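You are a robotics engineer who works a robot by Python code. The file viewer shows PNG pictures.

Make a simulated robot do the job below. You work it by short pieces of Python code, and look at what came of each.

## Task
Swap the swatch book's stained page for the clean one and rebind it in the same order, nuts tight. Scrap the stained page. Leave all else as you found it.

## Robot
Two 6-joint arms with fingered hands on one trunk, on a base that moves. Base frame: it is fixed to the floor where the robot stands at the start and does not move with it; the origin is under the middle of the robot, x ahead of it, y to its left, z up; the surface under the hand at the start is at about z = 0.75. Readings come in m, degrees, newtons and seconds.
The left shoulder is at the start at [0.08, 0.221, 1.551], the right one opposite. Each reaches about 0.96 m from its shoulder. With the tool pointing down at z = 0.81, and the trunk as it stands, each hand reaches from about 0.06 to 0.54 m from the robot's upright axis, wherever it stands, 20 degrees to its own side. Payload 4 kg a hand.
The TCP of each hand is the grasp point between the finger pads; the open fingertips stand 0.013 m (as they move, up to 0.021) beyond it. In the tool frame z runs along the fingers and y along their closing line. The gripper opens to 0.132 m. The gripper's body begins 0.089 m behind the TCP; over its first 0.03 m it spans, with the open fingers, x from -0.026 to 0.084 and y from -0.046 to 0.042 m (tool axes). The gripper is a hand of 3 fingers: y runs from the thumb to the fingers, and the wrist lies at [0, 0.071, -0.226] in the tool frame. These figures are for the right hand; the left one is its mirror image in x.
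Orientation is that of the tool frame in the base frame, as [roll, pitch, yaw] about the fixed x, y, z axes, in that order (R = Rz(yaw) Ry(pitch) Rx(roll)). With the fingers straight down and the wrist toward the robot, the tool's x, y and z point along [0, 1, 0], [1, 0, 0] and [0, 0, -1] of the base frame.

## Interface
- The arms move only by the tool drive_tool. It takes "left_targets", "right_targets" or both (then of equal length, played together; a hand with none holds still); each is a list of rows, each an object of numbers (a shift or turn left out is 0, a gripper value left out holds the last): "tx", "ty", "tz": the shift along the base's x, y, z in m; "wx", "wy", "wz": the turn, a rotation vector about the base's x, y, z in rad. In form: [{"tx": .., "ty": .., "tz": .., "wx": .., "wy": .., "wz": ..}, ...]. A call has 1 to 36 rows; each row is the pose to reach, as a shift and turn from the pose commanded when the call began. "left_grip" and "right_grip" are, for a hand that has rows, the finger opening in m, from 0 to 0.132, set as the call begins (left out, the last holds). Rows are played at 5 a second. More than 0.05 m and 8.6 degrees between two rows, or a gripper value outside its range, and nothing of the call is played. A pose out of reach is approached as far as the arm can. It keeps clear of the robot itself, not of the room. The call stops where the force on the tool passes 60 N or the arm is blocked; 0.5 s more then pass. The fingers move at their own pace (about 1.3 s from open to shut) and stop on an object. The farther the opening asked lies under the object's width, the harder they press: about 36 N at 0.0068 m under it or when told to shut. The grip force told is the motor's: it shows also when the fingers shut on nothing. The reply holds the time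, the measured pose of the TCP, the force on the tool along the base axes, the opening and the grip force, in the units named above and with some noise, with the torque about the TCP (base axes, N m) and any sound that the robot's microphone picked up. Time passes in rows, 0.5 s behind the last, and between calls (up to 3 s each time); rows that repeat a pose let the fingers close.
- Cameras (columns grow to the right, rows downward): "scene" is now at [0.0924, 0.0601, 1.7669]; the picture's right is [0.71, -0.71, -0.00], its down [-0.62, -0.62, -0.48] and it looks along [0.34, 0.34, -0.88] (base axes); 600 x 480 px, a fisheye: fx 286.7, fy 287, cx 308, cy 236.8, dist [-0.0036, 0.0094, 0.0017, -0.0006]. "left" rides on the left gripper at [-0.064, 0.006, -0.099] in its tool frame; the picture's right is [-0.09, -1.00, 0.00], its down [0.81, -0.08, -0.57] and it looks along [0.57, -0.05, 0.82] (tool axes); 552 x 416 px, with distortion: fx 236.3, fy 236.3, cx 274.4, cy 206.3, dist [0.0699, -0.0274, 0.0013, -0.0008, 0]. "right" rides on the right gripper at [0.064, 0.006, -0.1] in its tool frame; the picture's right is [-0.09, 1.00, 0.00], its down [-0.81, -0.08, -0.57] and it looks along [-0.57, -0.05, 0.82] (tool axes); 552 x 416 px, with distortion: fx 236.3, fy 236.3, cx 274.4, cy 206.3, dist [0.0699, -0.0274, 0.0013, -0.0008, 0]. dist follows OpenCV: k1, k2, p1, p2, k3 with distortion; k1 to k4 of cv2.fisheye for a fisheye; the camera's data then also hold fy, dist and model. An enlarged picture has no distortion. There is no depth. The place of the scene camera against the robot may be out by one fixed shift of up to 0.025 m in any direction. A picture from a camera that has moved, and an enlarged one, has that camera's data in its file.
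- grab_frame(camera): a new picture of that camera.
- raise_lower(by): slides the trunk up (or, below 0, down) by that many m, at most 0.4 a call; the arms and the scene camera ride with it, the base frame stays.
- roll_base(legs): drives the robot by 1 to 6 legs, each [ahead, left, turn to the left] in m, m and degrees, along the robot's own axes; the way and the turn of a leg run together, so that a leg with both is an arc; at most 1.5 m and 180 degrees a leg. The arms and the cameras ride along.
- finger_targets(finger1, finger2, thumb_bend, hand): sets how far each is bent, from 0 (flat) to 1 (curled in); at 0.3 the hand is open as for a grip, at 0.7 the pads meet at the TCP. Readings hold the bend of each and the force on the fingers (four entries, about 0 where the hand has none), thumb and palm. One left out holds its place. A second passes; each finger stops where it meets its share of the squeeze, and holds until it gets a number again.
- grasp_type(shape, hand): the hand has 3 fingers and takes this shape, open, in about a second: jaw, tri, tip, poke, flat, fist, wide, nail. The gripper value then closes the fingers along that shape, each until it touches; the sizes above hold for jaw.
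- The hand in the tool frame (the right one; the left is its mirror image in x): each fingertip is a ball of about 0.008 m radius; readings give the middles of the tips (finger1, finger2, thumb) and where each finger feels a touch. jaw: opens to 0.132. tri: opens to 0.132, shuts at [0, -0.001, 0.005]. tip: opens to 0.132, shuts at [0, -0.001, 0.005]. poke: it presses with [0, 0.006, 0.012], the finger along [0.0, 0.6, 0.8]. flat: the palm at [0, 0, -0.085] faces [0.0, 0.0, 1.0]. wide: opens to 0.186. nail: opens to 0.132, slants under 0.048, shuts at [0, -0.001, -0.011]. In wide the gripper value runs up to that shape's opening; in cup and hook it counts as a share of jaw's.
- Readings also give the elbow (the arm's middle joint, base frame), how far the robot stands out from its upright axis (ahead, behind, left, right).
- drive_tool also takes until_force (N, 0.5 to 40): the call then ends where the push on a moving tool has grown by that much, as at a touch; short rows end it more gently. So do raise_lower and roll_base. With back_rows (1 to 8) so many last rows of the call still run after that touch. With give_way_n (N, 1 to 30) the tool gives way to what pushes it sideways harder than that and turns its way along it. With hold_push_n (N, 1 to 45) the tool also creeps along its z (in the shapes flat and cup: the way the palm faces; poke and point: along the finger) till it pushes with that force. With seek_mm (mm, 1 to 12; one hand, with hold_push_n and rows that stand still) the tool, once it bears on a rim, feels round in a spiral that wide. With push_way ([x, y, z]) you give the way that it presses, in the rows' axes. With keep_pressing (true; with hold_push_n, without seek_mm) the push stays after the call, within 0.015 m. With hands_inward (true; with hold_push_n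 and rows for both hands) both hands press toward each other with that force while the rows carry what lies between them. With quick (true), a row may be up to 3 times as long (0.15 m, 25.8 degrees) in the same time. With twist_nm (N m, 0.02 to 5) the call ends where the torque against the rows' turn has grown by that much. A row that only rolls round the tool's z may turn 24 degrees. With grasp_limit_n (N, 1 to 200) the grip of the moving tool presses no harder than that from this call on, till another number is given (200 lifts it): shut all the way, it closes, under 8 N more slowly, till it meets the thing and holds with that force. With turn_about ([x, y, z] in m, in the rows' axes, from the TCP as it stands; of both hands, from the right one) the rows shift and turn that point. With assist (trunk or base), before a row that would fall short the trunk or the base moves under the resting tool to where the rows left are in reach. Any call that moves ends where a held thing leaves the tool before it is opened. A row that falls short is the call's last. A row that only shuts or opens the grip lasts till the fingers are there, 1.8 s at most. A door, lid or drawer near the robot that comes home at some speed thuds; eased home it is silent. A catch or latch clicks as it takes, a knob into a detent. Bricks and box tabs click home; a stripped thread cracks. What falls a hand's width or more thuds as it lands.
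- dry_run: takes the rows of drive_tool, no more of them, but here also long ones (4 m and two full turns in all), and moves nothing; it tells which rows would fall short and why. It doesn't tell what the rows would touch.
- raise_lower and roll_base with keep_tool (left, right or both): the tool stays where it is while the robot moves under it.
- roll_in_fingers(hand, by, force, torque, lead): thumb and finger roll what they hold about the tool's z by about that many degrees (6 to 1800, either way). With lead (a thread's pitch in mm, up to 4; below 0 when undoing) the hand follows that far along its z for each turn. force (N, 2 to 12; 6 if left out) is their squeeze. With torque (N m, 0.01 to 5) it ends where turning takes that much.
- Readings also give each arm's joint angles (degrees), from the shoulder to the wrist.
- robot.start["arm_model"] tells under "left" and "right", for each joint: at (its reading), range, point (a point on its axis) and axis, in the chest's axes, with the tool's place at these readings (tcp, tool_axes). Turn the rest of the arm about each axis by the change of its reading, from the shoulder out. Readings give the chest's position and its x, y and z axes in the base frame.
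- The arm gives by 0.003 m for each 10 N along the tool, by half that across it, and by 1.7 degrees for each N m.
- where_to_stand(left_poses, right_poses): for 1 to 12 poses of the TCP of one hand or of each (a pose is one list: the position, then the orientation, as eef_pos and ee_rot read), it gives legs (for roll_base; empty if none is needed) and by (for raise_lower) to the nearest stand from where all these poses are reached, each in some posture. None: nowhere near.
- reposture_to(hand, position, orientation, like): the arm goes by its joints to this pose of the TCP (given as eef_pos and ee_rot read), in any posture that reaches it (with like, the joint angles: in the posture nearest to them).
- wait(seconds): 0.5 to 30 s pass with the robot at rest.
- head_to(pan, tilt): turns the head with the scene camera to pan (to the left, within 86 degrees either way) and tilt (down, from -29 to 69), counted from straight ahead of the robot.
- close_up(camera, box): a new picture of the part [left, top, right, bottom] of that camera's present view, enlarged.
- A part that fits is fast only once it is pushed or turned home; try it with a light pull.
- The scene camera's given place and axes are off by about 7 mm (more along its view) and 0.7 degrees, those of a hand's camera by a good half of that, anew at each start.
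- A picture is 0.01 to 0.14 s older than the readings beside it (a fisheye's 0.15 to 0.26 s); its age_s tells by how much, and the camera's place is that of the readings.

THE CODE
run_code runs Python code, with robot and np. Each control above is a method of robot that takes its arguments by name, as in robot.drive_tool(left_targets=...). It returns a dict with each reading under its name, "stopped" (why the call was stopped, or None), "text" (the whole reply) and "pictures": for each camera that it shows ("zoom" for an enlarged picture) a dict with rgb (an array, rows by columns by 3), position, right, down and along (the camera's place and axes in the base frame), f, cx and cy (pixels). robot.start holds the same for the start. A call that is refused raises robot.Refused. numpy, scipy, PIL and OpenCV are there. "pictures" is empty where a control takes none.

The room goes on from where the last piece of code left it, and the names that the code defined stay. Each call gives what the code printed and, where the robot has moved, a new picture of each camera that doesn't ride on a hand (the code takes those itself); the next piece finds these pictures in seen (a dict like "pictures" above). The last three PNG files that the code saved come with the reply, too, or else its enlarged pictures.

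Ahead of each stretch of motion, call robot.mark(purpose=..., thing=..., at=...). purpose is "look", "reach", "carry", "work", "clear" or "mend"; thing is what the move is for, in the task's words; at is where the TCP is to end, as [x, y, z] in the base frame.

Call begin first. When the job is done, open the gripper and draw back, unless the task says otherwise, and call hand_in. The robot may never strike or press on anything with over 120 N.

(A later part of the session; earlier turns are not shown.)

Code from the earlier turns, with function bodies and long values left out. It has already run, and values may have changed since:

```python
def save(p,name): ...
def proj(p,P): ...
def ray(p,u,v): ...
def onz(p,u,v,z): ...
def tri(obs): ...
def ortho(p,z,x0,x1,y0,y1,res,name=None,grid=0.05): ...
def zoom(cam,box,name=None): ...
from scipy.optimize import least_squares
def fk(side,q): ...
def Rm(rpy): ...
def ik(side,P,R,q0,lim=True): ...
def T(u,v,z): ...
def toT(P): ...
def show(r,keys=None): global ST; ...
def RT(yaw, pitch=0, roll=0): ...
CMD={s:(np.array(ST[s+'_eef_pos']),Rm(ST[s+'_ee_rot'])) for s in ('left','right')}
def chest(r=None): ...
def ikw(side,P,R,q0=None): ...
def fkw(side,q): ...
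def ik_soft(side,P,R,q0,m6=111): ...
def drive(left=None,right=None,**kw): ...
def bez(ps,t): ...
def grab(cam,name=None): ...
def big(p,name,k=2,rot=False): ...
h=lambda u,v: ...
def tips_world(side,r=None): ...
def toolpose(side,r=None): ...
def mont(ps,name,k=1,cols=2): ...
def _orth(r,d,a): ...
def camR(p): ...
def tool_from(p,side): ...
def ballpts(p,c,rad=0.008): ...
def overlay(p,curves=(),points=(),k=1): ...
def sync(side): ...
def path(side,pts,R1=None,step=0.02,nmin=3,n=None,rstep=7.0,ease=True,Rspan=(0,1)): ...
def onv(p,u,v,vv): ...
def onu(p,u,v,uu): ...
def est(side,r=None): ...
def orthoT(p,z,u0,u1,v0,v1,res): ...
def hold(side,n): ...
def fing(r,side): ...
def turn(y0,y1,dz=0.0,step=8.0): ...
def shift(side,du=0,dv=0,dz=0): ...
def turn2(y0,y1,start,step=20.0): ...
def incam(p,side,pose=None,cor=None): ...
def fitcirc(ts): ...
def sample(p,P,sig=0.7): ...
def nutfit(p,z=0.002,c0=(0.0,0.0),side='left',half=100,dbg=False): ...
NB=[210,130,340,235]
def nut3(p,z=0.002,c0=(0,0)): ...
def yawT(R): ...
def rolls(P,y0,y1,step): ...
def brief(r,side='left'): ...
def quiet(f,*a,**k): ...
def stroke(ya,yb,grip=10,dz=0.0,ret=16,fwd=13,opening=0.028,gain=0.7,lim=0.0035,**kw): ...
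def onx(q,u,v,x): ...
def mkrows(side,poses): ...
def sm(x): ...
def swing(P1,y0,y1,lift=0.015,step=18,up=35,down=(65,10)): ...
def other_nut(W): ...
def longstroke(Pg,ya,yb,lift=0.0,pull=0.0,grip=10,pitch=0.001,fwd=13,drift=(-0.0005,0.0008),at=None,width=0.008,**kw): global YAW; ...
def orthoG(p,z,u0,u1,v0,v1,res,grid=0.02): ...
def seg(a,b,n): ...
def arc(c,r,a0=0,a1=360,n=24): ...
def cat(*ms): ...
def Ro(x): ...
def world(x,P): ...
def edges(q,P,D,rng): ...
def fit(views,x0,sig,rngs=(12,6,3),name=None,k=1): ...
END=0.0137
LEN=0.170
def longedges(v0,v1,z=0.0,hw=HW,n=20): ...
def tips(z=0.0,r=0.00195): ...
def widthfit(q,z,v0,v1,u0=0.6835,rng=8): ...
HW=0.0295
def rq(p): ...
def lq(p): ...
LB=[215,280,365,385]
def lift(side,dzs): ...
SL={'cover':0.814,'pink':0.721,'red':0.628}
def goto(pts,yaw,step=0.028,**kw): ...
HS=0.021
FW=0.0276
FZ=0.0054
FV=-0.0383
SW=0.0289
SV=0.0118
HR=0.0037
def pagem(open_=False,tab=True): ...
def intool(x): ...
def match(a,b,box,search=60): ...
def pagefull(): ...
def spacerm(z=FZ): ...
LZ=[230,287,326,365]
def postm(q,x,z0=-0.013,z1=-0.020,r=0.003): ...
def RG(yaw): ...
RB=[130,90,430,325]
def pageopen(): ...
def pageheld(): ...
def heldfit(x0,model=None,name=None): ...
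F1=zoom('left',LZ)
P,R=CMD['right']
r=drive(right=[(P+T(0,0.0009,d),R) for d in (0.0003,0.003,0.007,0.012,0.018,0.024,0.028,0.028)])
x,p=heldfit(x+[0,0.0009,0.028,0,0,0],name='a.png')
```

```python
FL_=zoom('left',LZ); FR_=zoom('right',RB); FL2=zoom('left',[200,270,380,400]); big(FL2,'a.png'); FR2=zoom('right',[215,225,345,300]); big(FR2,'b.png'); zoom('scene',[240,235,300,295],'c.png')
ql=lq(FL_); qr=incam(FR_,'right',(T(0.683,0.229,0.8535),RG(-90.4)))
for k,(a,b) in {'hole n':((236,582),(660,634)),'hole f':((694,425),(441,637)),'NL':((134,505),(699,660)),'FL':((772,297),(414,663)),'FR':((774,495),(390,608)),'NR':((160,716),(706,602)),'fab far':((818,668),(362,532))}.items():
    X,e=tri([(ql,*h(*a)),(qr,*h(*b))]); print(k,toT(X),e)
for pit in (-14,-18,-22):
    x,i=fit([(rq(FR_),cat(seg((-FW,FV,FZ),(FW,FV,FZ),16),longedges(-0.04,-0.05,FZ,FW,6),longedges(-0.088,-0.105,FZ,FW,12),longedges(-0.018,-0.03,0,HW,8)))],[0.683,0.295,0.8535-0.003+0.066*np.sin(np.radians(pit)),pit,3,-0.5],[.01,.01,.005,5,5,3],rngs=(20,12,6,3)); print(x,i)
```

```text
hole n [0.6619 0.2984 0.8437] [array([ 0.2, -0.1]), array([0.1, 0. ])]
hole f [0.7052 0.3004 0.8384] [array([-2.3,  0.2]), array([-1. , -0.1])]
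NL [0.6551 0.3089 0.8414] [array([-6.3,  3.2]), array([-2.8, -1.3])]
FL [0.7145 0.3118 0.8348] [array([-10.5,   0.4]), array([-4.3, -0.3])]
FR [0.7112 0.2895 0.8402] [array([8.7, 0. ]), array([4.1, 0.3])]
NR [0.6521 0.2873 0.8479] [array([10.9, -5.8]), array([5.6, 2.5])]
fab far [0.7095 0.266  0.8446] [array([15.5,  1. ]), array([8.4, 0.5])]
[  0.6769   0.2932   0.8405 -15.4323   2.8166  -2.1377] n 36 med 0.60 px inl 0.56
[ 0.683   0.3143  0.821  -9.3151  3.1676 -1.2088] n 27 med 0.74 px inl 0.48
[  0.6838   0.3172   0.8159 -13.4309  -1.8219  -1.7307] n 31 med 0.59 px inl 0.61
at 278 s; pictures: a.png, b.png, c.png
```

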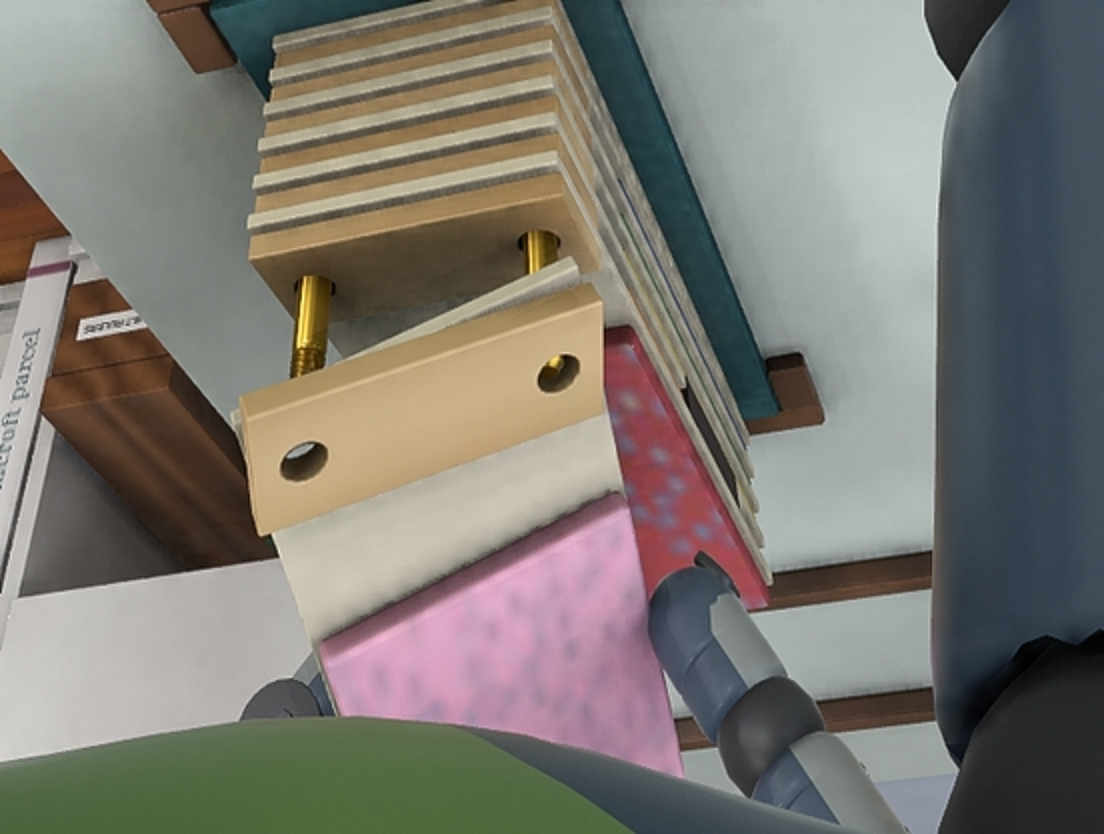

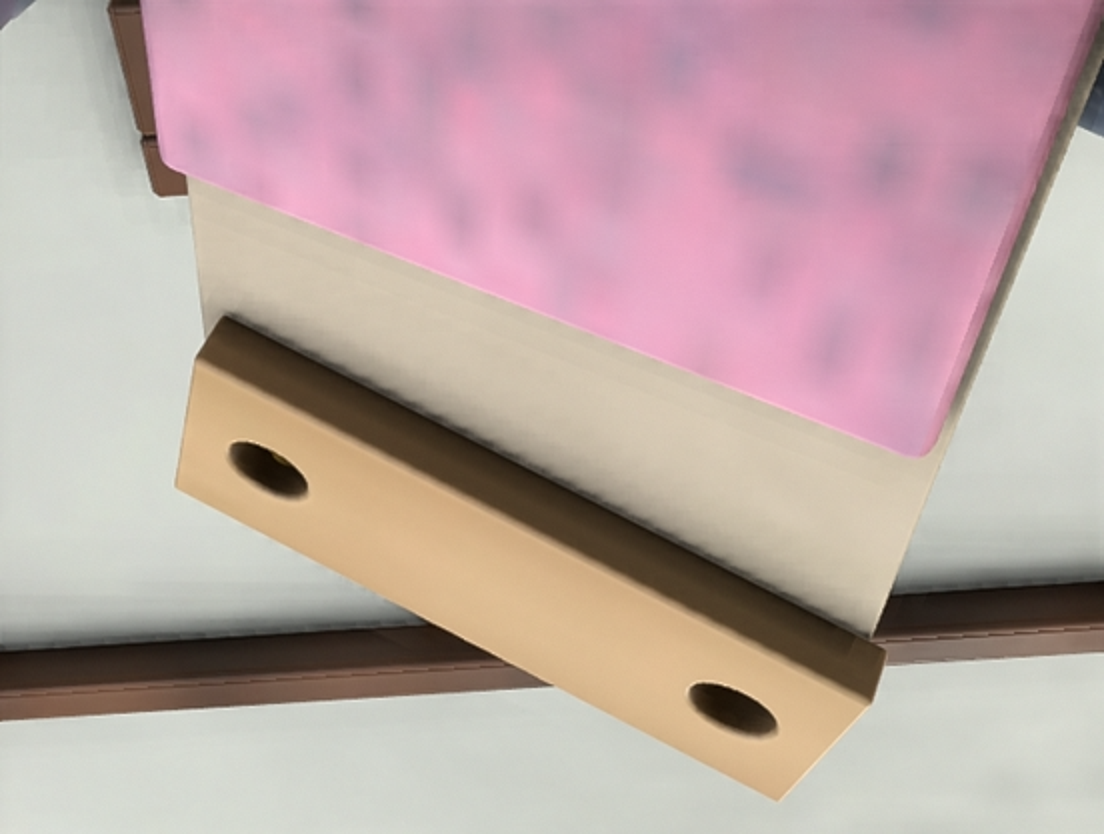

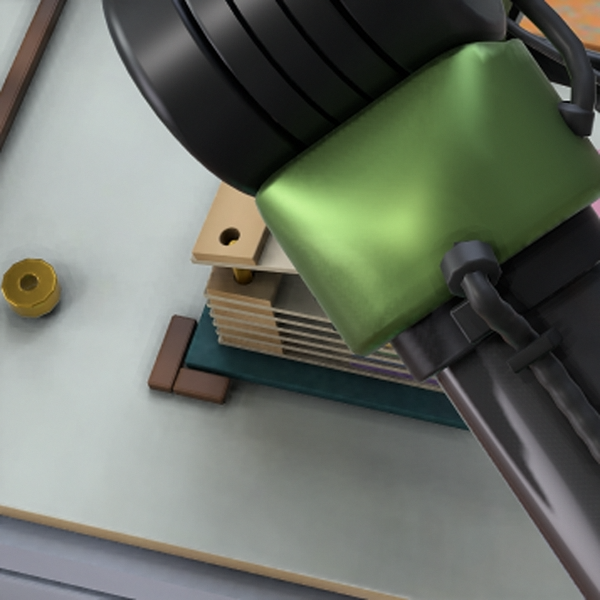

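```python
FR_=zoom('right',[130,60,440,325]); big(FR_,'a.png'); FL_=zoom('left',LZ); big(FL_,'b.png'); grab('right','c.png'); print(FR_['age_s'],FL_['age_s'])
```

```text
0.018 0.024
at 278 s; pictures: a.png, b.png, c.png
```

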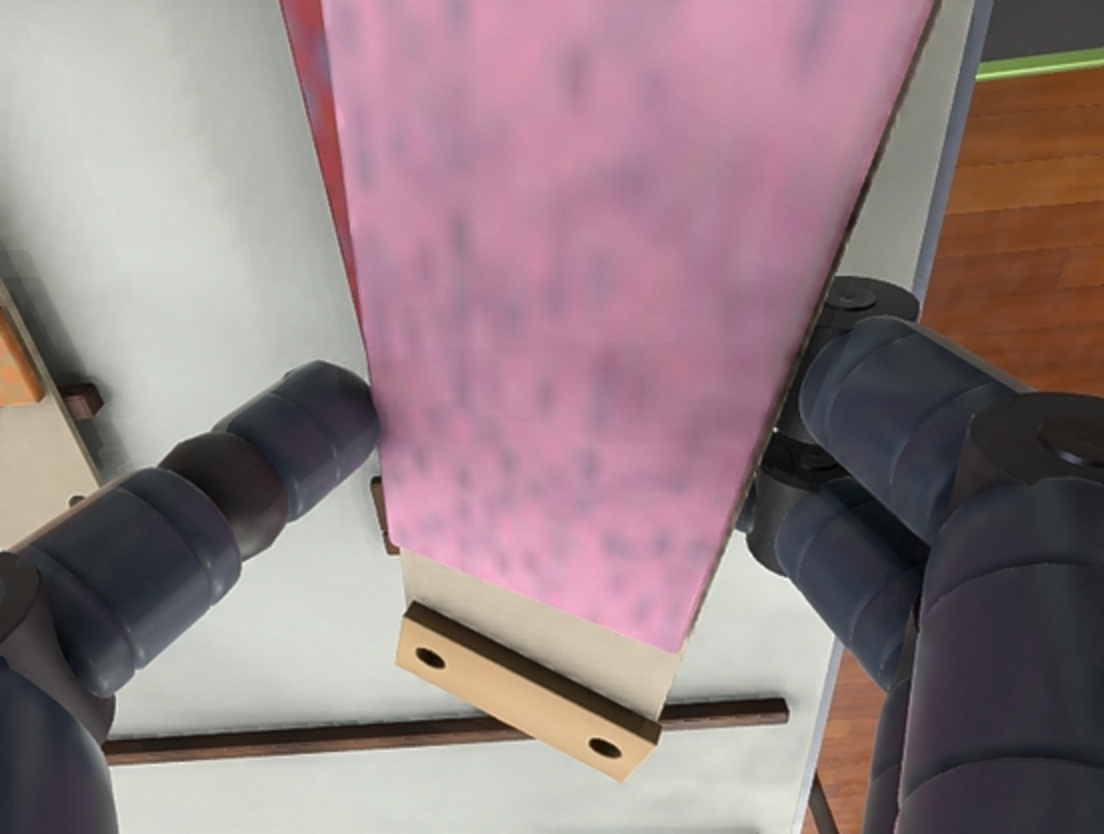

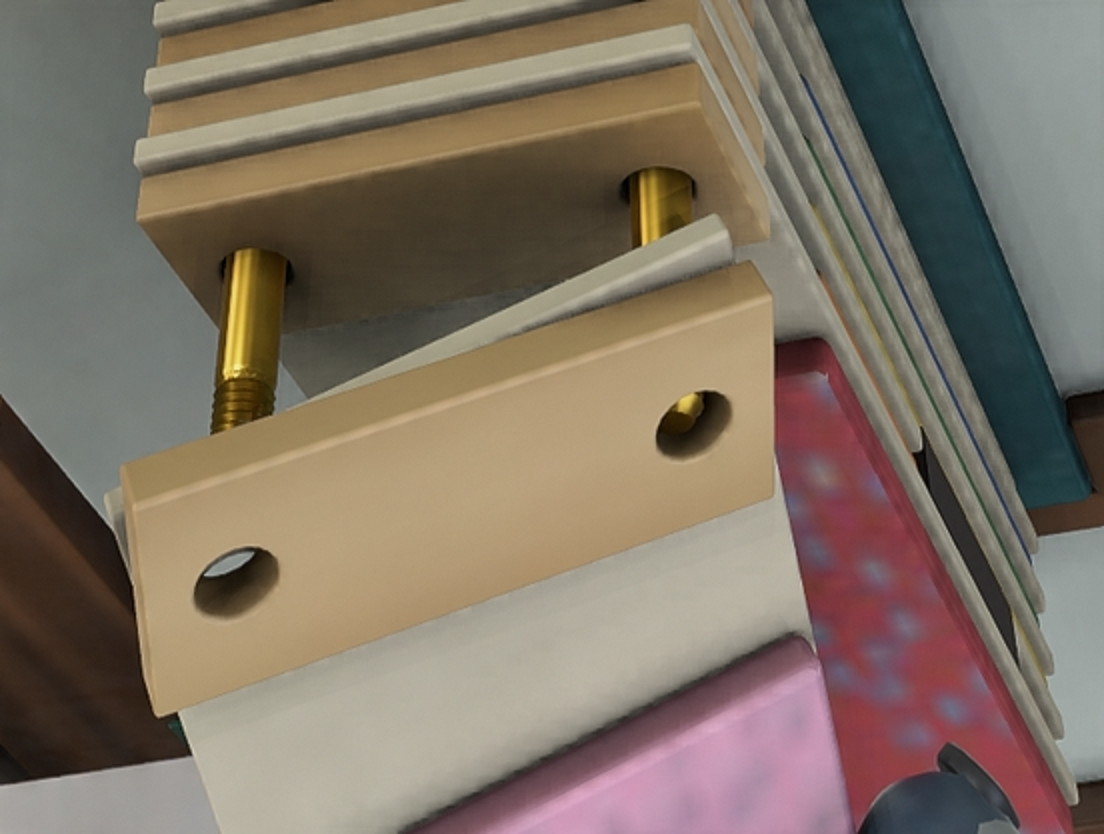

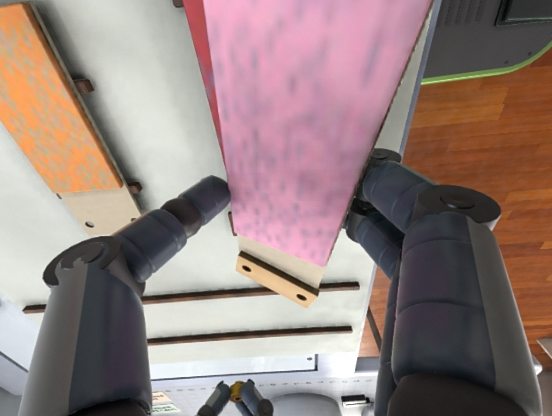

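```python
robot.mark(purpose='mend',thing='pink page with its spacer',at=CMD['right'][0].tolist())
r=robot.wait(seconds=0.5); show(r,['right']); fing(r,'right'); print(r['text'][-300:])
FR_=zoom('right',[130,60,440,325]); big(FR_,'a.png'); FL_=zoom('left',[200,270,380,400]); big(FL_,'b.png'); zoom('scene',[225,205,345,305],'c.png')
```

```text
t 278.8 stopped: None
R T [0.6829 0.2295 0.8537] rot [179.4, -0.2, -80.6] F [0.1, 0.4, -0.2] M [-0.03, -0.01, 0.03] w 0.0474 gf 0.0 q [-49.8, 19.4, 0.0, 93.8, -29.8, -86.3, -134.4]
  tips [[0.0126, 0.0322, 0.005], [-0.0126, 0.0319, 0.0058], [-0.0003, -0.0326, 0.0038]] ff [0.2, 0.1, 0.1, 0.0, 0.0, 0.0] touch None meanF [0.19, 0.11, -0.39] {}
55, 0.9813]
trunk travel left (down, up): [-0.575, 0.265]
robot x, y, heading: [0.2031, 0.1096, 10.4]
stands out: [0.588, 0.29, 0.476, 0.32]
chest position: [0.2055, 0.112, 1.3219]
chest axes: [[0.9832, 0.1828, -0.0022], [-0.1828, 0.9832, -0.0014], [0.0019, 0.0018, 1.0]]
head pan, tilt: [12.0, 58.0]
at 279 s; pictures: scene, a.png, b.png, c.png
```

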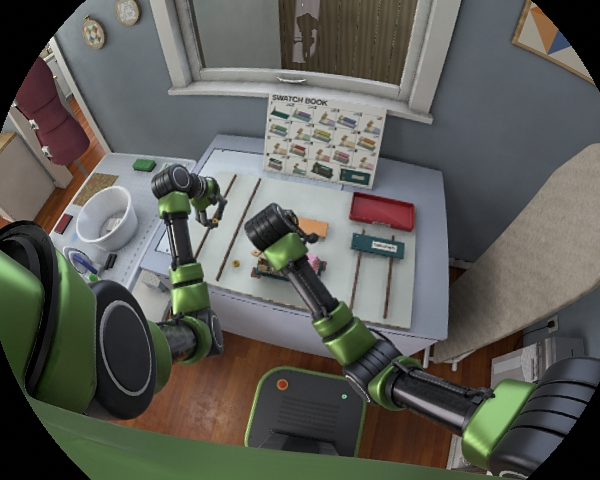

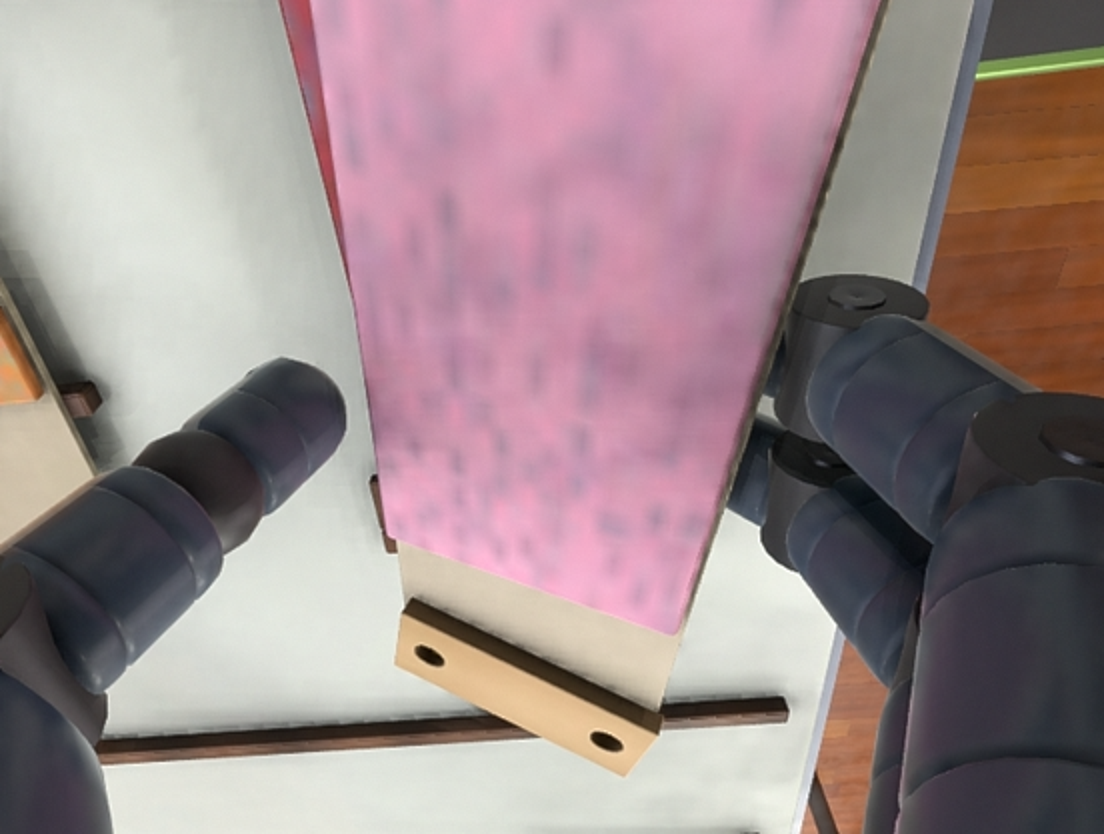

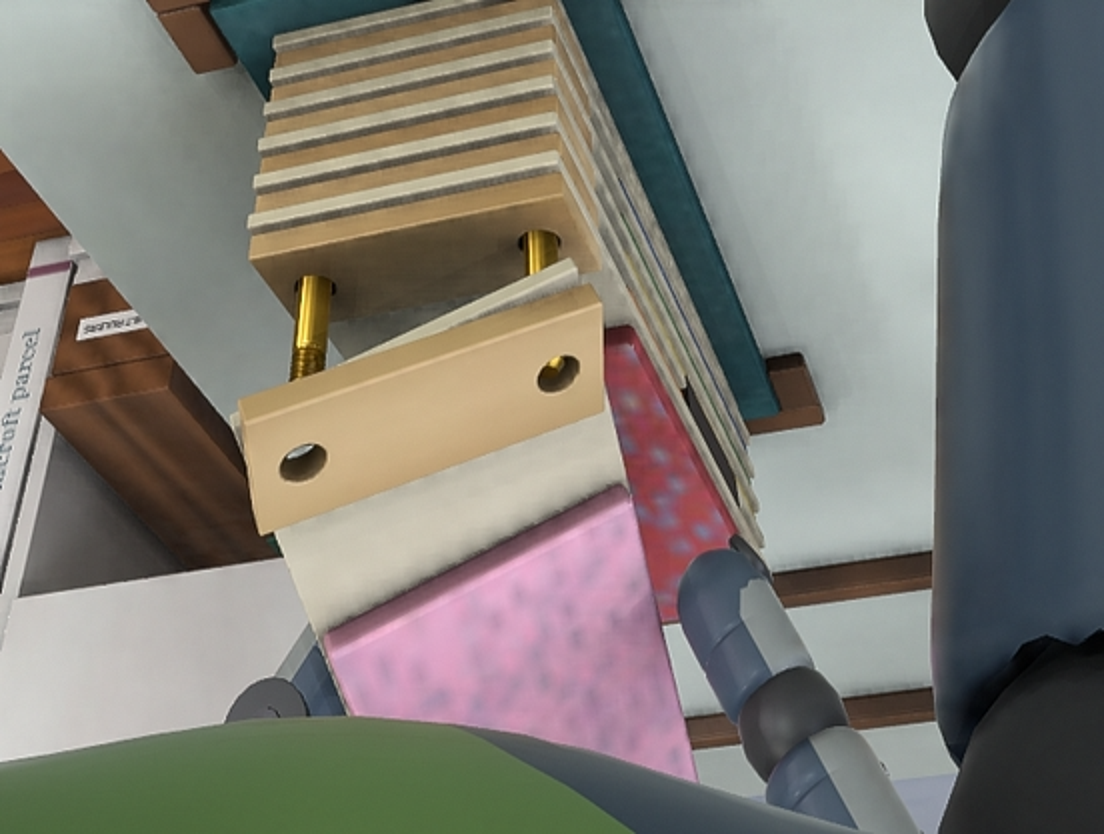

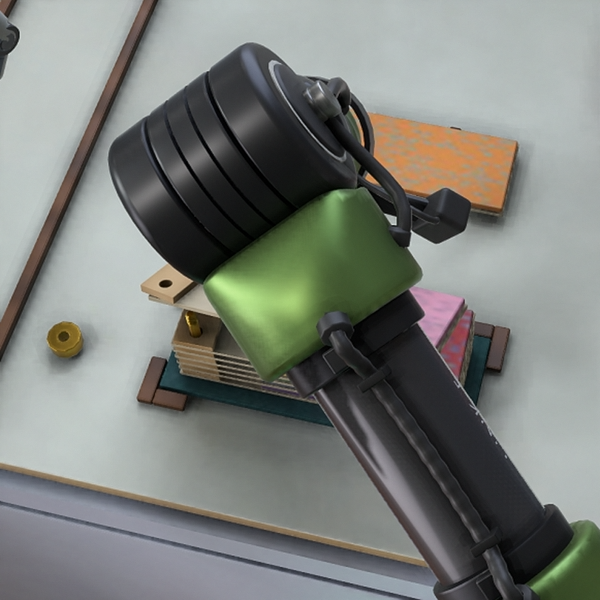

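```python
ql=lq(FL_); qr=incam(FR_,'right',(T(0.683,0.2293,0.8536),RG(-90.5)))
pp={'hole n':((303,462),(607,741)),'hole f':((558,373),(429,655)),'NL':((243,417),(625,777)),'FL':((603,300),(395,665)),'FR':((603,412),(402,614)),'NR':((260,535),(657,735)),'fab far':((631,503),(385,535)),'fab near':((327,652),(675,632))}
PT={}
for k,(a,b) in pp.items():
    X,e=tri([(ql,*h(*a)),(qr,*h(*b))]); PT[k]=toT(X); print(k,toT(X),e)
def pnp(obs,x0,sig):
    def res(x): return np.r_[np.concatenate([(proj(q,world(x,np.array([P])))[0]-uv) for q,P,uv in obs]),(x-x0)/np.array(sig)]
    s_=least_squares(res,x0,x_scale=[1e-3]*3+[1]*3); return s_.x,np.abs(s_.fun[:-6]).max()
mod={'hole n':(-HS,0,0),'hole f':(HS,0,0),'NL':(-SW,SV,0),'FL':(SW,SV,0),'FR':(SW,-SV,0),'NR':(-SW,-SV,0)}
xs,e=pnp([(q,mod[k],h(*pp[k][j])) for k in mod for j,q in enumerate((ql,qr))],np.array([0.684,0.303,0.845,-20,15,-10.]),[1,1,1,99,99,99]); print('spacer',xs,e)
pm=cat(seg((-FW,FV,FZ),(FW,FV,FZ),16),seg((FW,-0.04,FZ),(FW,-0.12,FZ),20),seg((-FW,-0.04,FZ),(-FW,-0.10,FZ),16))
best=None
for pit in (-18,-22,-26):
    xg,e=pnp([(q,P,h(*pp[k][j])) for k,P in (('fab far',(FW,FV,FZ)),('fab near',(-FW,FV,FZ))) for j,q in enumerate((ql,qr))]+[(ql,(HW,END,-0.0025),h(572,258))],np.array([0.684,0.298,0.84,pit,15,-3.]),[1,1,1,99,99,99]); 
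print('page',xg,e)
for k,P in {'near hole bottom':(-HS,0,-0.0025),'far hole bottom':(HS,0,-0.0025),'near right':(-HW,END-LEN,-0.0025),'far right':(HW,END-LEN,-0.0025),'near@F2':(-HW,-0.058,-0.0025),'near@F1':(-HW,-0.084,-0.0025),'far@thumb':(HW,-0.07,-0.0025)}.items(): print(k,toT(world(xg,np.array([P]))[0]))
outl=np.array([[-HW,END,0],[HW,END,0],[HW,END-LEN,0],[-HW,END-LEN,0],[-HW,END,0]]); outf=np.array([[-FW,FV,FZ],[FW,FV,FZ],[FW,-0.154,FZ],[-FW,-0.154,FZ],[-FW,FV,FZ]])
dens=lambda o:np.vstack([np.linspace(a,b,20) for a,b in zip(o,o[1:])])
mont([overlay(q,[proj(q,world(xg,dens(o))) for o in (outl,outf)]) for q in (ql,qr)],'a.png')
```

```text
hole n [0.6693 0.3149 0.8527] [array([-0.7,  0.3]), array([-0.5, -0.2])]
hole f [0.7062 0.3    0.8381] [array([ 2.4, -0.2]), array([1.7, 0.2])]
NL [0.6658 0.3292 0.8524] [array([-1.3,  0.7]), array([-0.8, -0.4])]
FL [0.7164 0.3085 0.8328] [array([ 2., -0.]), array([1.3, 0.1])]
FR [0.7096 0.2863 0.8382] [array([ 2.5, -0. ]), array([1.9, 0.1])]
NR [0.6593 0.3066 0.8579] [array([-0.5,  0.3]), array([-0.4, -0.2])]
fab far [0.7074 0.2616 0.8413] [array([3.5, 0.2]), array([3.1, 0.2])]
fab near [0.6565 0.2727 0.861 ] [array([ 0.1, -0. ]), array([0.1, 0. ])]
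spacer [  0.6877   0.3076   0.8453 -14.5437  19.9546 -22.0731] 2.1666701307055405
page [  0.6849   0.3045   0.8416  -7.4073  20.9006 -10.4827] 4.381361529362238
near hole bottom [0.6647 0.3079 0.8468]
far hole bottom [0.7033 0.3008 0.8318]
near right [0.6358 0.1556 0.8687]
far right [0.69   0.1456 0.8476]
near@F2 [0.649  0.2523 0.8568]
near@F1 [0.6455 0.2267 0.8599]
far@thumb [0.7016 0.2305 0.8372]
at 279 s; pictures: a.png
```

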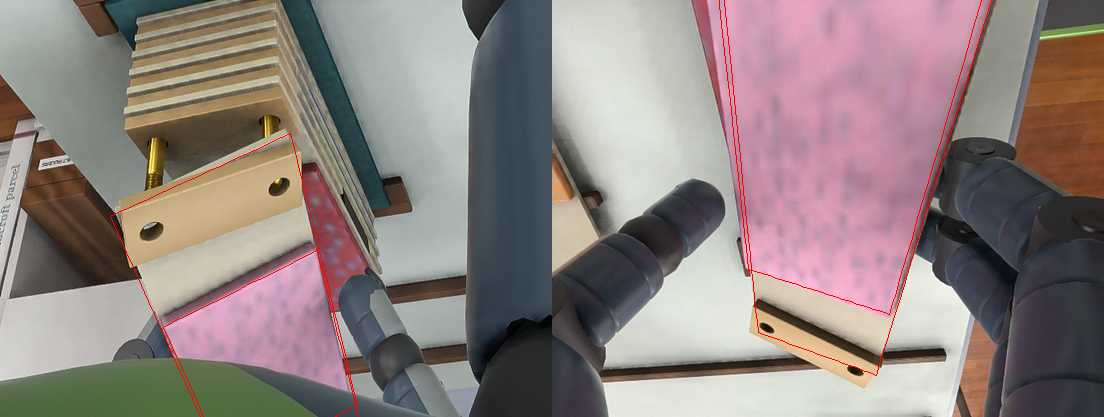

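```python
P,R=CMD['right']
ps=[(P+T(0.007*t,0,-0.013*t),R) for t in sm(np.linspace(0,1,9)[1:])]; ps.append(ps[-1])
r=drive(right=ps); fing(r,'right')
RB2=[130,60,440,345]; LB2=[200,270,380,400]
FR_=zoom('right',RB2); big(FR_,'a.png'); FL_=zoom('left',LB2); big(FL_,'b.png'); print(toT(tool_from(FR_,'right')[0]),toT(CMD['right'][0]))
```

```text
t 279.5 stopped: stopped in row 1 (right hand): the held thing left the tool; the commanded pose is now the measured one
R T [0.6831 0.2293 0.8537] rot [179.4, -0.3, -80.6] F [-0.3, -0.5, -0.8] M [0.0, 0.01, 0.03] w 0.048 gf 0.0 q [-49.7, 19.3, 0.0, 93.8, -29.7, -86.3, -134.5]
  tips [[0.0126, 0.0322, 0.005], [-0.0123, 0.0318, 0.005], [-0.0003, -0.0326, 0.0038]] ff [0.0, 0.2, 0.1, 0.1, 0.0, 0.1] touch None meanF None {}
[0.6822 0.2292 0.8508] [0.6831 0.2293 0.8537]
at 280 s; pictures: scene, a.png, b.png
```

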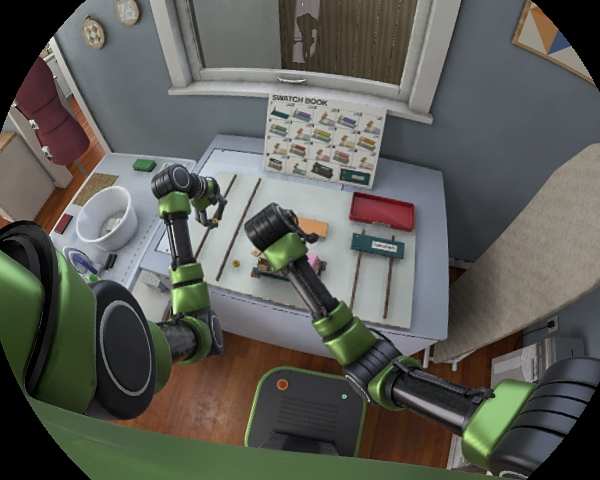

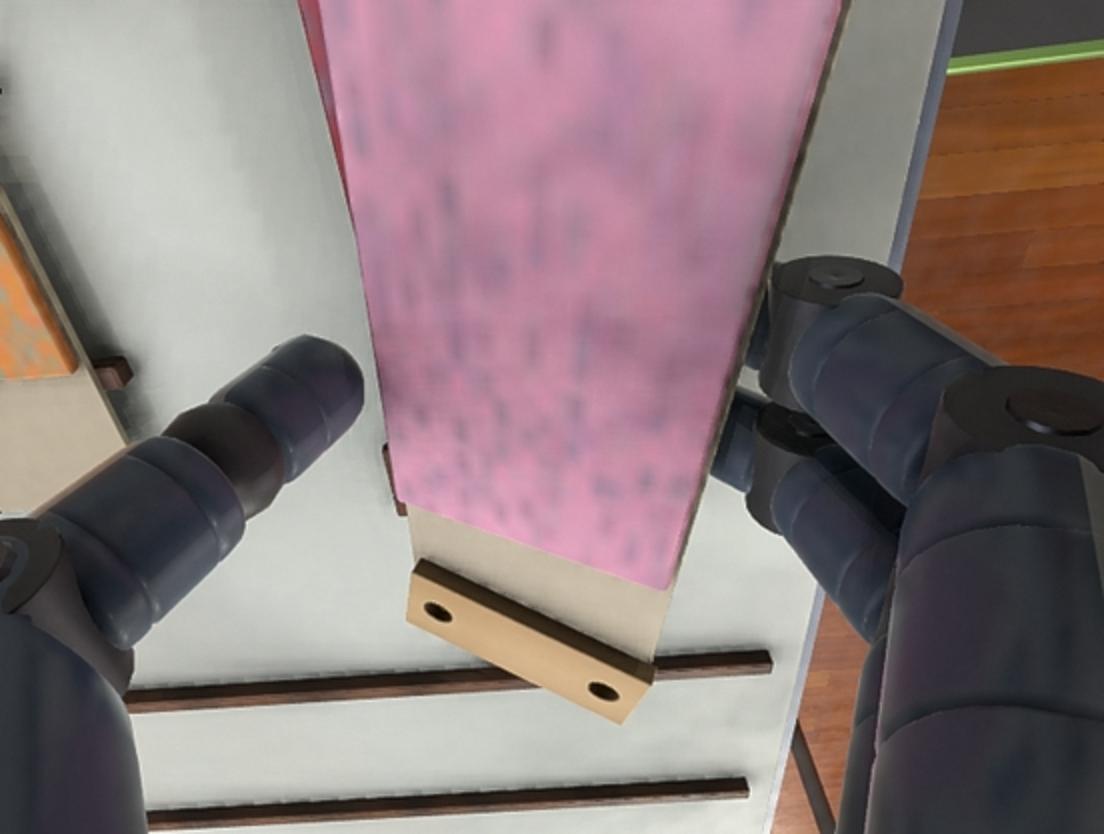

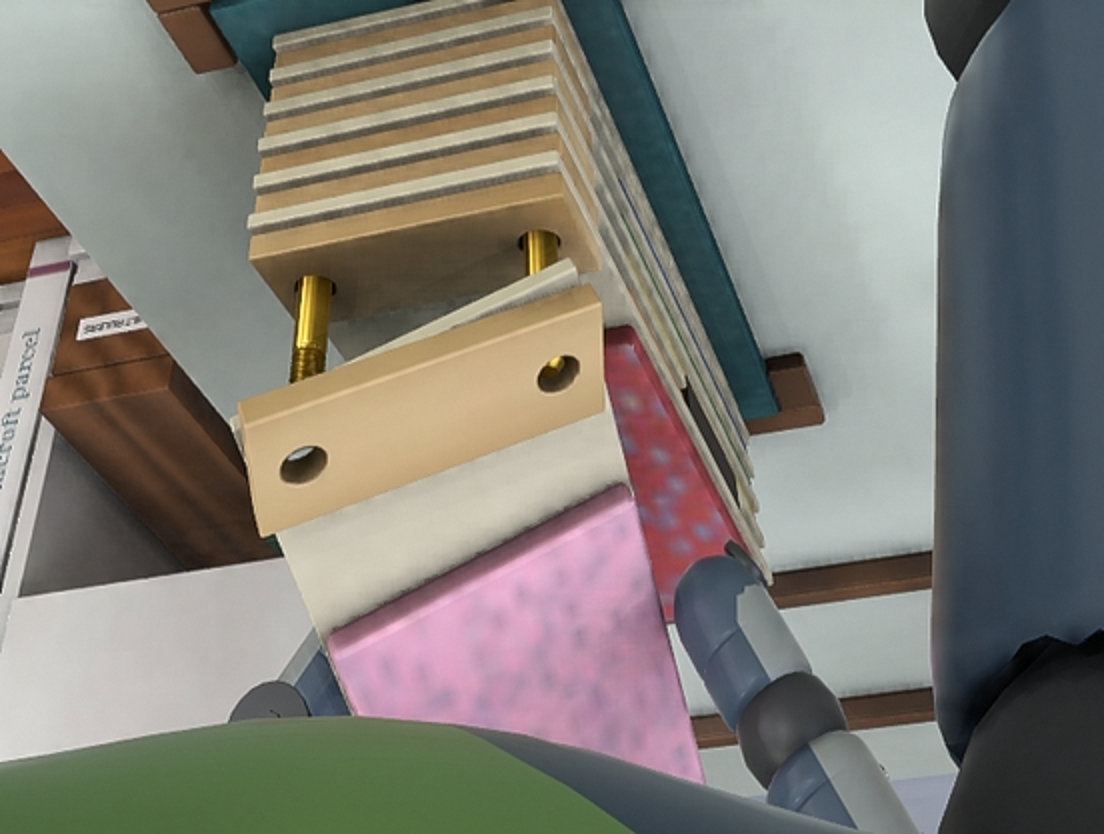

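```python
CMD['right']=(T(0.6829,0.2293,0.853),RG(-90.55))
P,R=CMD['right']
ps=[(P+T(0.007*t,0,-0.013*t),R) for t in sm(np.linspace(0,1,9)[1:])]; ps.append(ps[-1])
r=drive(right=ps); fing(r,'right')
FR_=zoom('right',RB2); big(FR_,'a.png'); FL_=zoom('left',LB2); big(FL_,'b.png'); print(toT(tool_from(FR_,'right')[0]),toT(CMD['right'][0]))
```

```text
t 281.9 stopped: None
R T [0.689  0.2295 0.8423] rot [179.4, -0.2, -80.6] F [0.3, -0.1, -1.1] M [0.03, -0.01, 0.01] w 0.0481 gf 0.0 q [-49.2, 19.5, 0.0, 91.5, -29.6, -84.2, -133.9]
  tips [[0.0126, 0.0322, 0.005], [-0.0123, 0.0318, 0.005], [-0.0003, -0.0326, 0.0038]] ff [0.2, 0.1, 0.0, 0.0, 0.1, 0.0] touch None meanF None {}
[0.6886 0.2311 0.8398] [0.6899 0.2293 0.84  ]
at 282 s; pictures: scene, a.png, b.png
```

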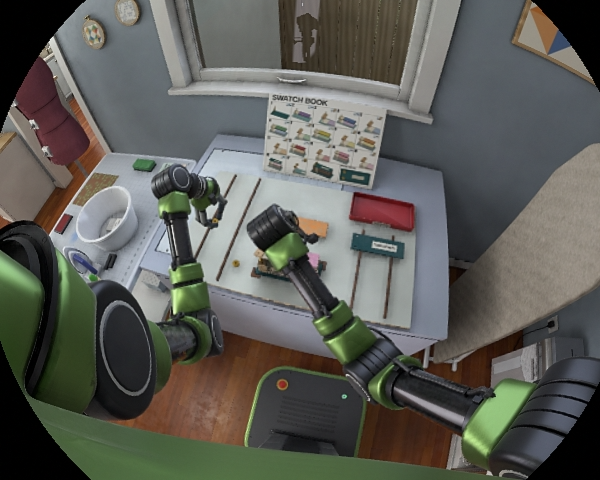

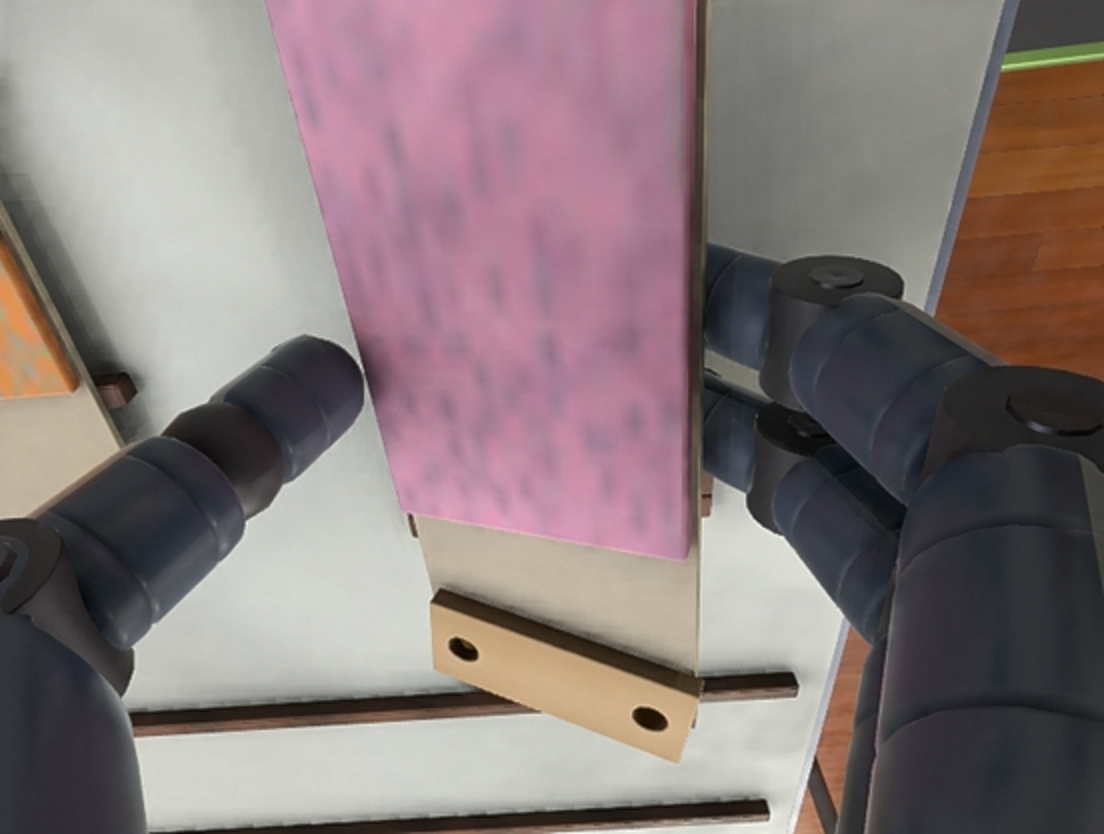

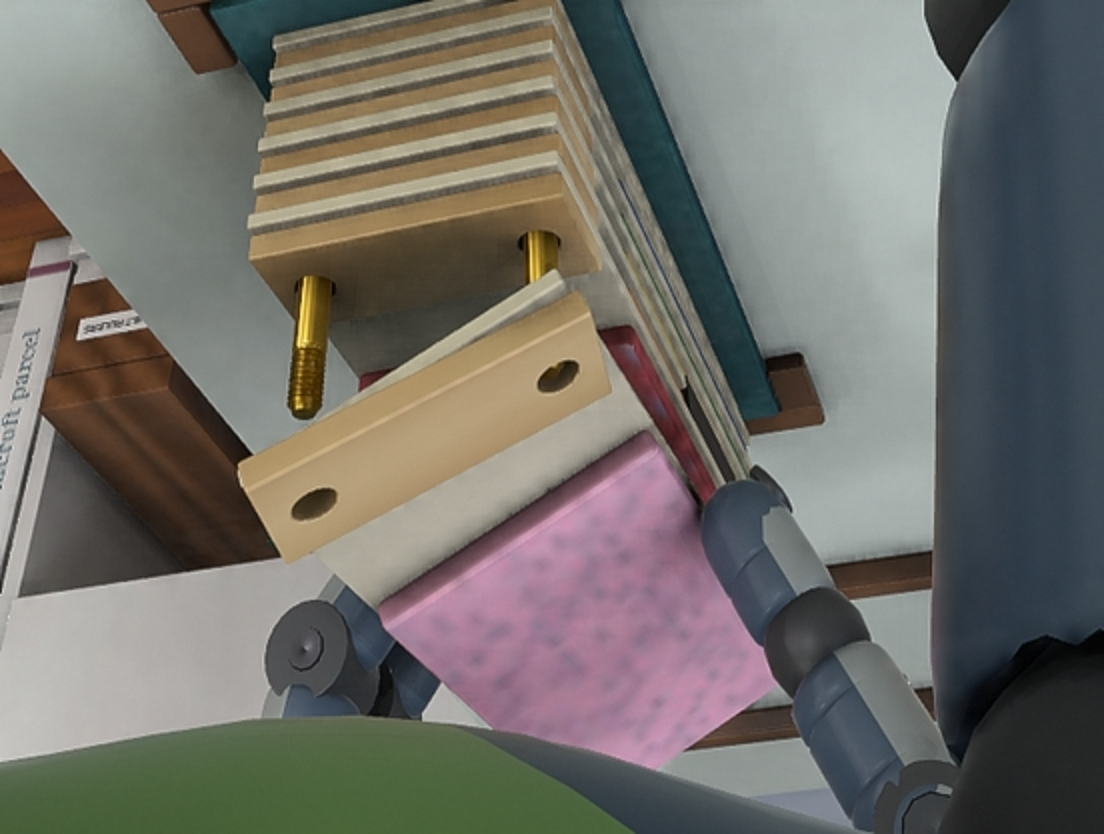

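```python
def posefit(pp,extra,tool,xs0,xg0):
    ql=lq(FL_); qr=incam(FR_,'right',(T(*tool),CMD['right'][1])); xs=None
    ks=[k for k in mod if k in pp]
    if ks:
        xs,e=pnp([(q,mod[k],h(*pp[k][j])) for k in ks for j,q in enumerate((ql,qr)) if pp[k][j]],np.array(xs0),[1,1,1,99,99,99]); print('spacer',xs,e)
    xg,e=pnp([(q,P,h(*pp[k][j])) for k,P in (('fab far',(FW-0.0004,FV-0.0004,FZ)),('fab near',(-FW+0.0004,FV-0.0004,FZ))) for j,q in enumerate((ql,qr))]+[((ql,qr)[j],P,h(*uv)) for j,P,uv in extra],np.array(xg0),[1,1,1,99,99,99]); print('page',xg,e)
    for k,P in {'near hole bottom':(-HS,0,-0.0025),'far hole bottom':(HS,0,-0.0025),'near right':(-HW,END-LEN,-0.0025),'far right':(HW,END-LEN,-0.0025),'near@F2':(-HW,-0.058,-0.0025),'near@F1':(-HW,-0.084,-0.0025),'far@thumb':(HW,-0.07,-0.0025)}.items(): print('  ',k,toT(world(xg,np.array([P]))[0]))
    mont([overlay(q,[proj(q,world(xg,dens(o))) for o in (outl,outf)]) for q in (ql,qr)],'a.png'); return xs,xg
pp={'hole n':((313,504),(650,718)),'hole f':((557,376),(464,648)),'NL':((243,487),(679,762)),'FL':((590,311),(434,667)),'FR':((611,392),(431,602)),'NR':((287,562),(699,697)),'fab far':((660,448),(403,511)),'fab near':((382,620),(683,556))}
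xs,xg=posefit(pp,[(0,(HW,END,-0.0025),(553,268)),(0,(-FW,-0.154,FZ),(545,822))][:1],(0.689,0.230,0.841),xs,xg)
print([toT(t) for t in tips_world('right')])
```

```text
spacer [ 0.6861  0.3024  0.846  -1.1803 22.2301 -8.9923] 2.2524883734948276
page [ 0.6839  0.3002  0.8414  5.4995 20.5758  2.8769] 2.1630721329409823
   near hole bottom [0.6634 0.2994 0.8465]
   far hole bottom [0.7027 0.3014 0.8317]
   near right [0.658  0.1434 0.8354]
   far right [0.7132 0.1461 0.8147]
   near@F2 [0.6564 0.2412 0.8442]
   near@F1 [0.6568 0.2153 0.8419]
   far@thumb [0.7118 0.2321 0.8224]
[array([0.6566, 0.2173, 0.8377]), array([0.6573, 0.2422, 0.8376]), array([0.7216, 0.2295, 0.8382])]
at 282 s; pictures: a.png
```

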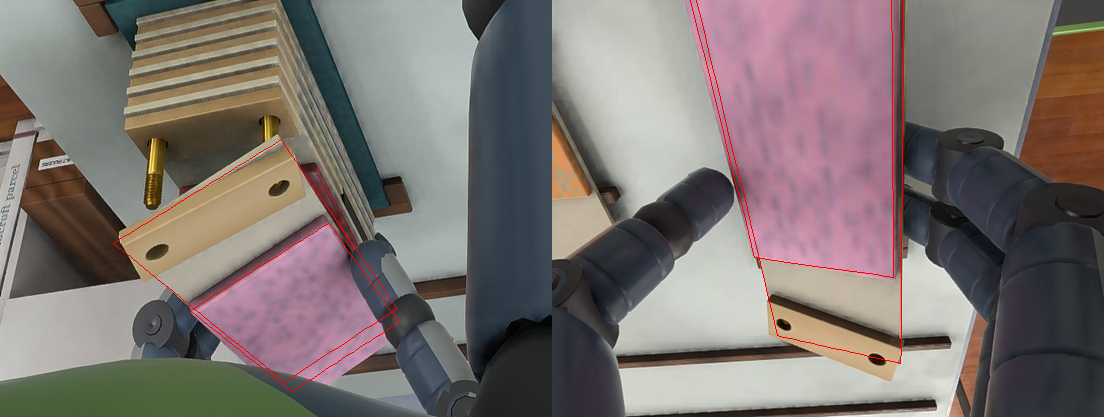

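```python
print(LB,LZ,LB2,RB,RB2,NB)
print({k:(toT(v[0]),) for k,v in CMD.items()})
```

```text
[215, 280, 365, 385] [230, 287, 326, 365] [200, 270, 380, 400] [130, 90, 430, 325] [130, 60, 440, 345] [210, 130, 340, 235]
{'left': (array([0.745, 0.465, 0.86 ]),), 'right': (array([0.6899, 0.2293, 0.84  ]),)}
at 282 s; pictures: none, as the robot has not moved
```

```python
pl=zoom('left',[150,230,420,416],'a.png')
pr=grab('right'); big(pr,'b.png')
ps=grab('scene'); big(ps,'c.png')
```

```text
at 282 s; pictures: a.png, b.png, c.png
```

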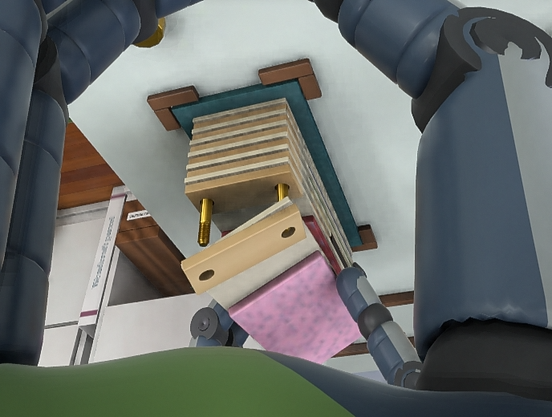

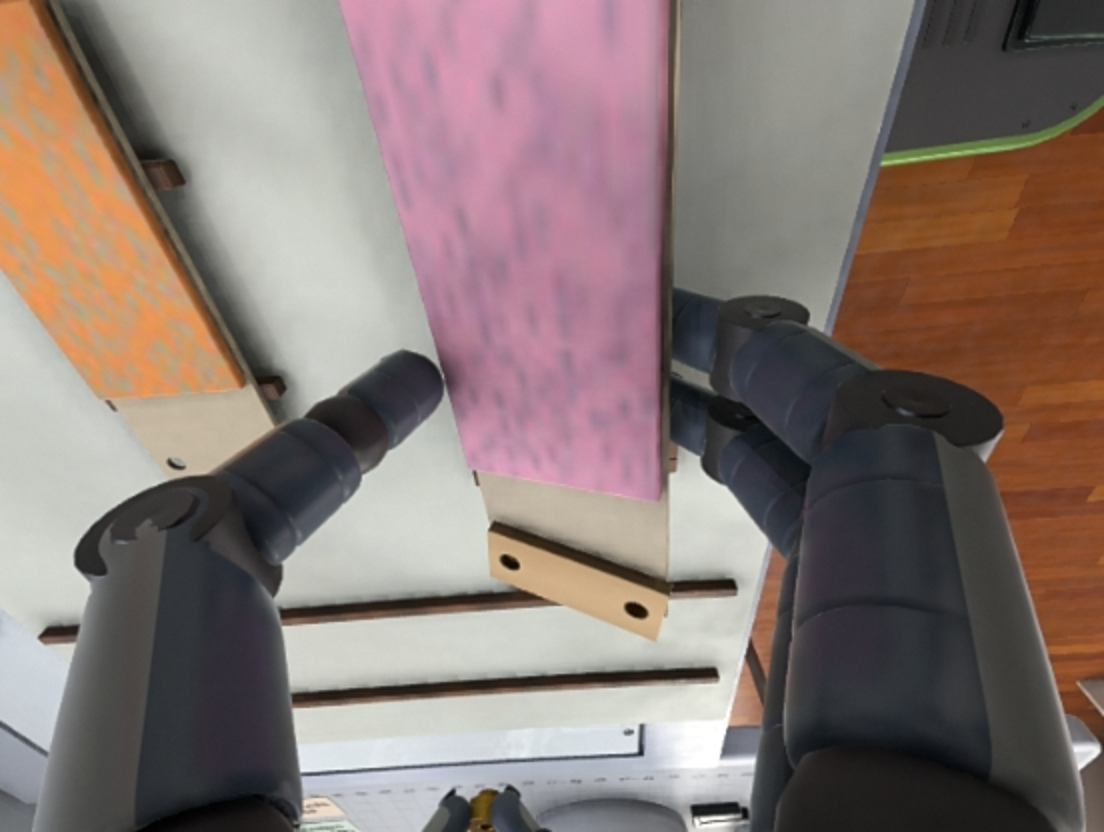

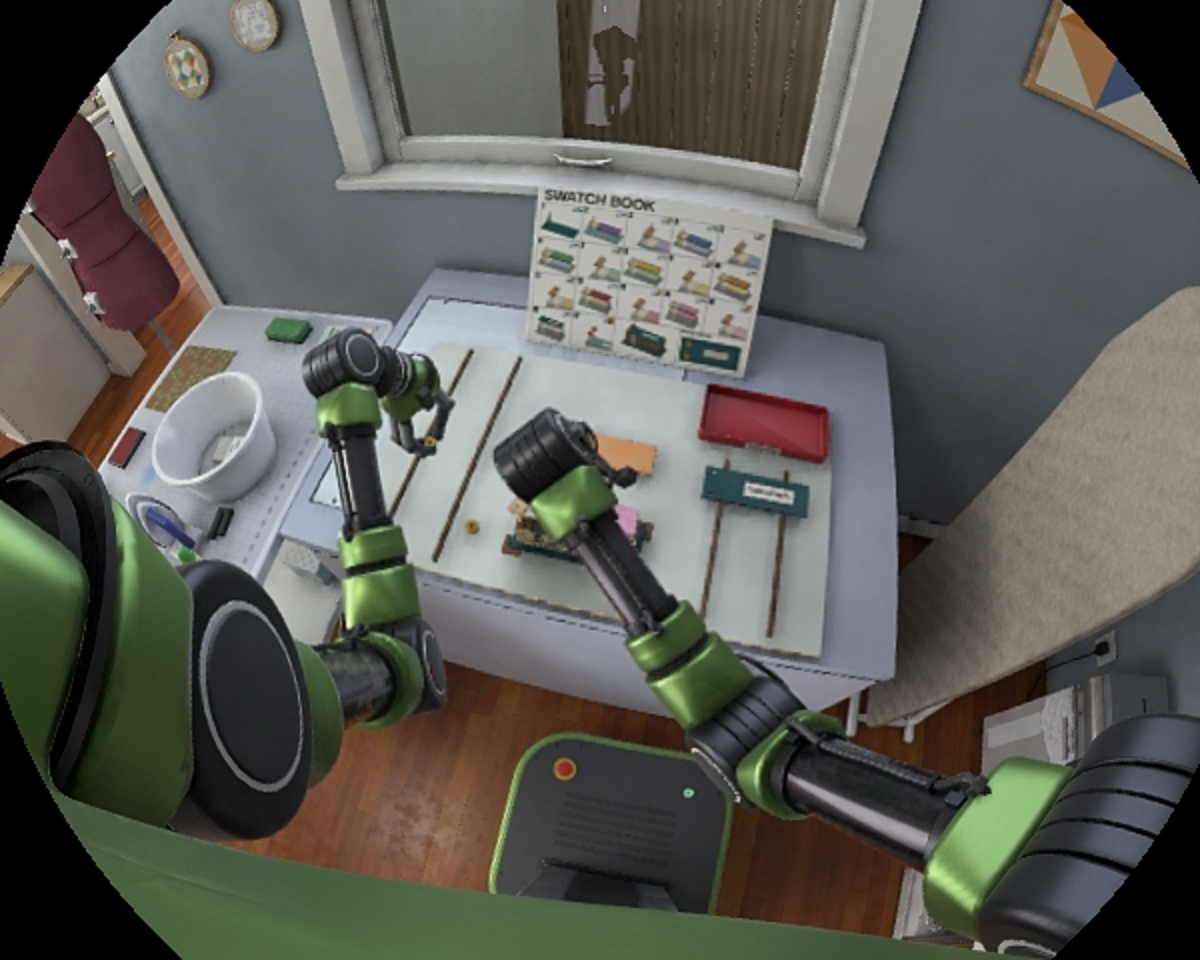

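```python
print(mod, HS,HW,END,LEN,FW,FV,FZ,SW,SV,HR)
pl=zoom('left',LB,'a.png'); pl2=zoom('left',[225,310,310,375],'b.png')
ps=zoom('scene',[235,225,335,305],'c.png')
```

```text
{'hole n': (-0.021, 0, 0), 'hole f': (0.021, 0, 0), 'NL': (-0.0289, 0.0118, 0), 'FL': (0.0289, 0.0118, 0), 'FR': (0.0289, -0.0118, 0), 'NR': (-0.0289, -0.0118, 0)} 0.021 0.0295 0.0137 0.17 0.0276 -0.0383 0.0054 0.0289 0.0118 0.0037
at 282 s; pictures: a.png, b.png, c.png
```

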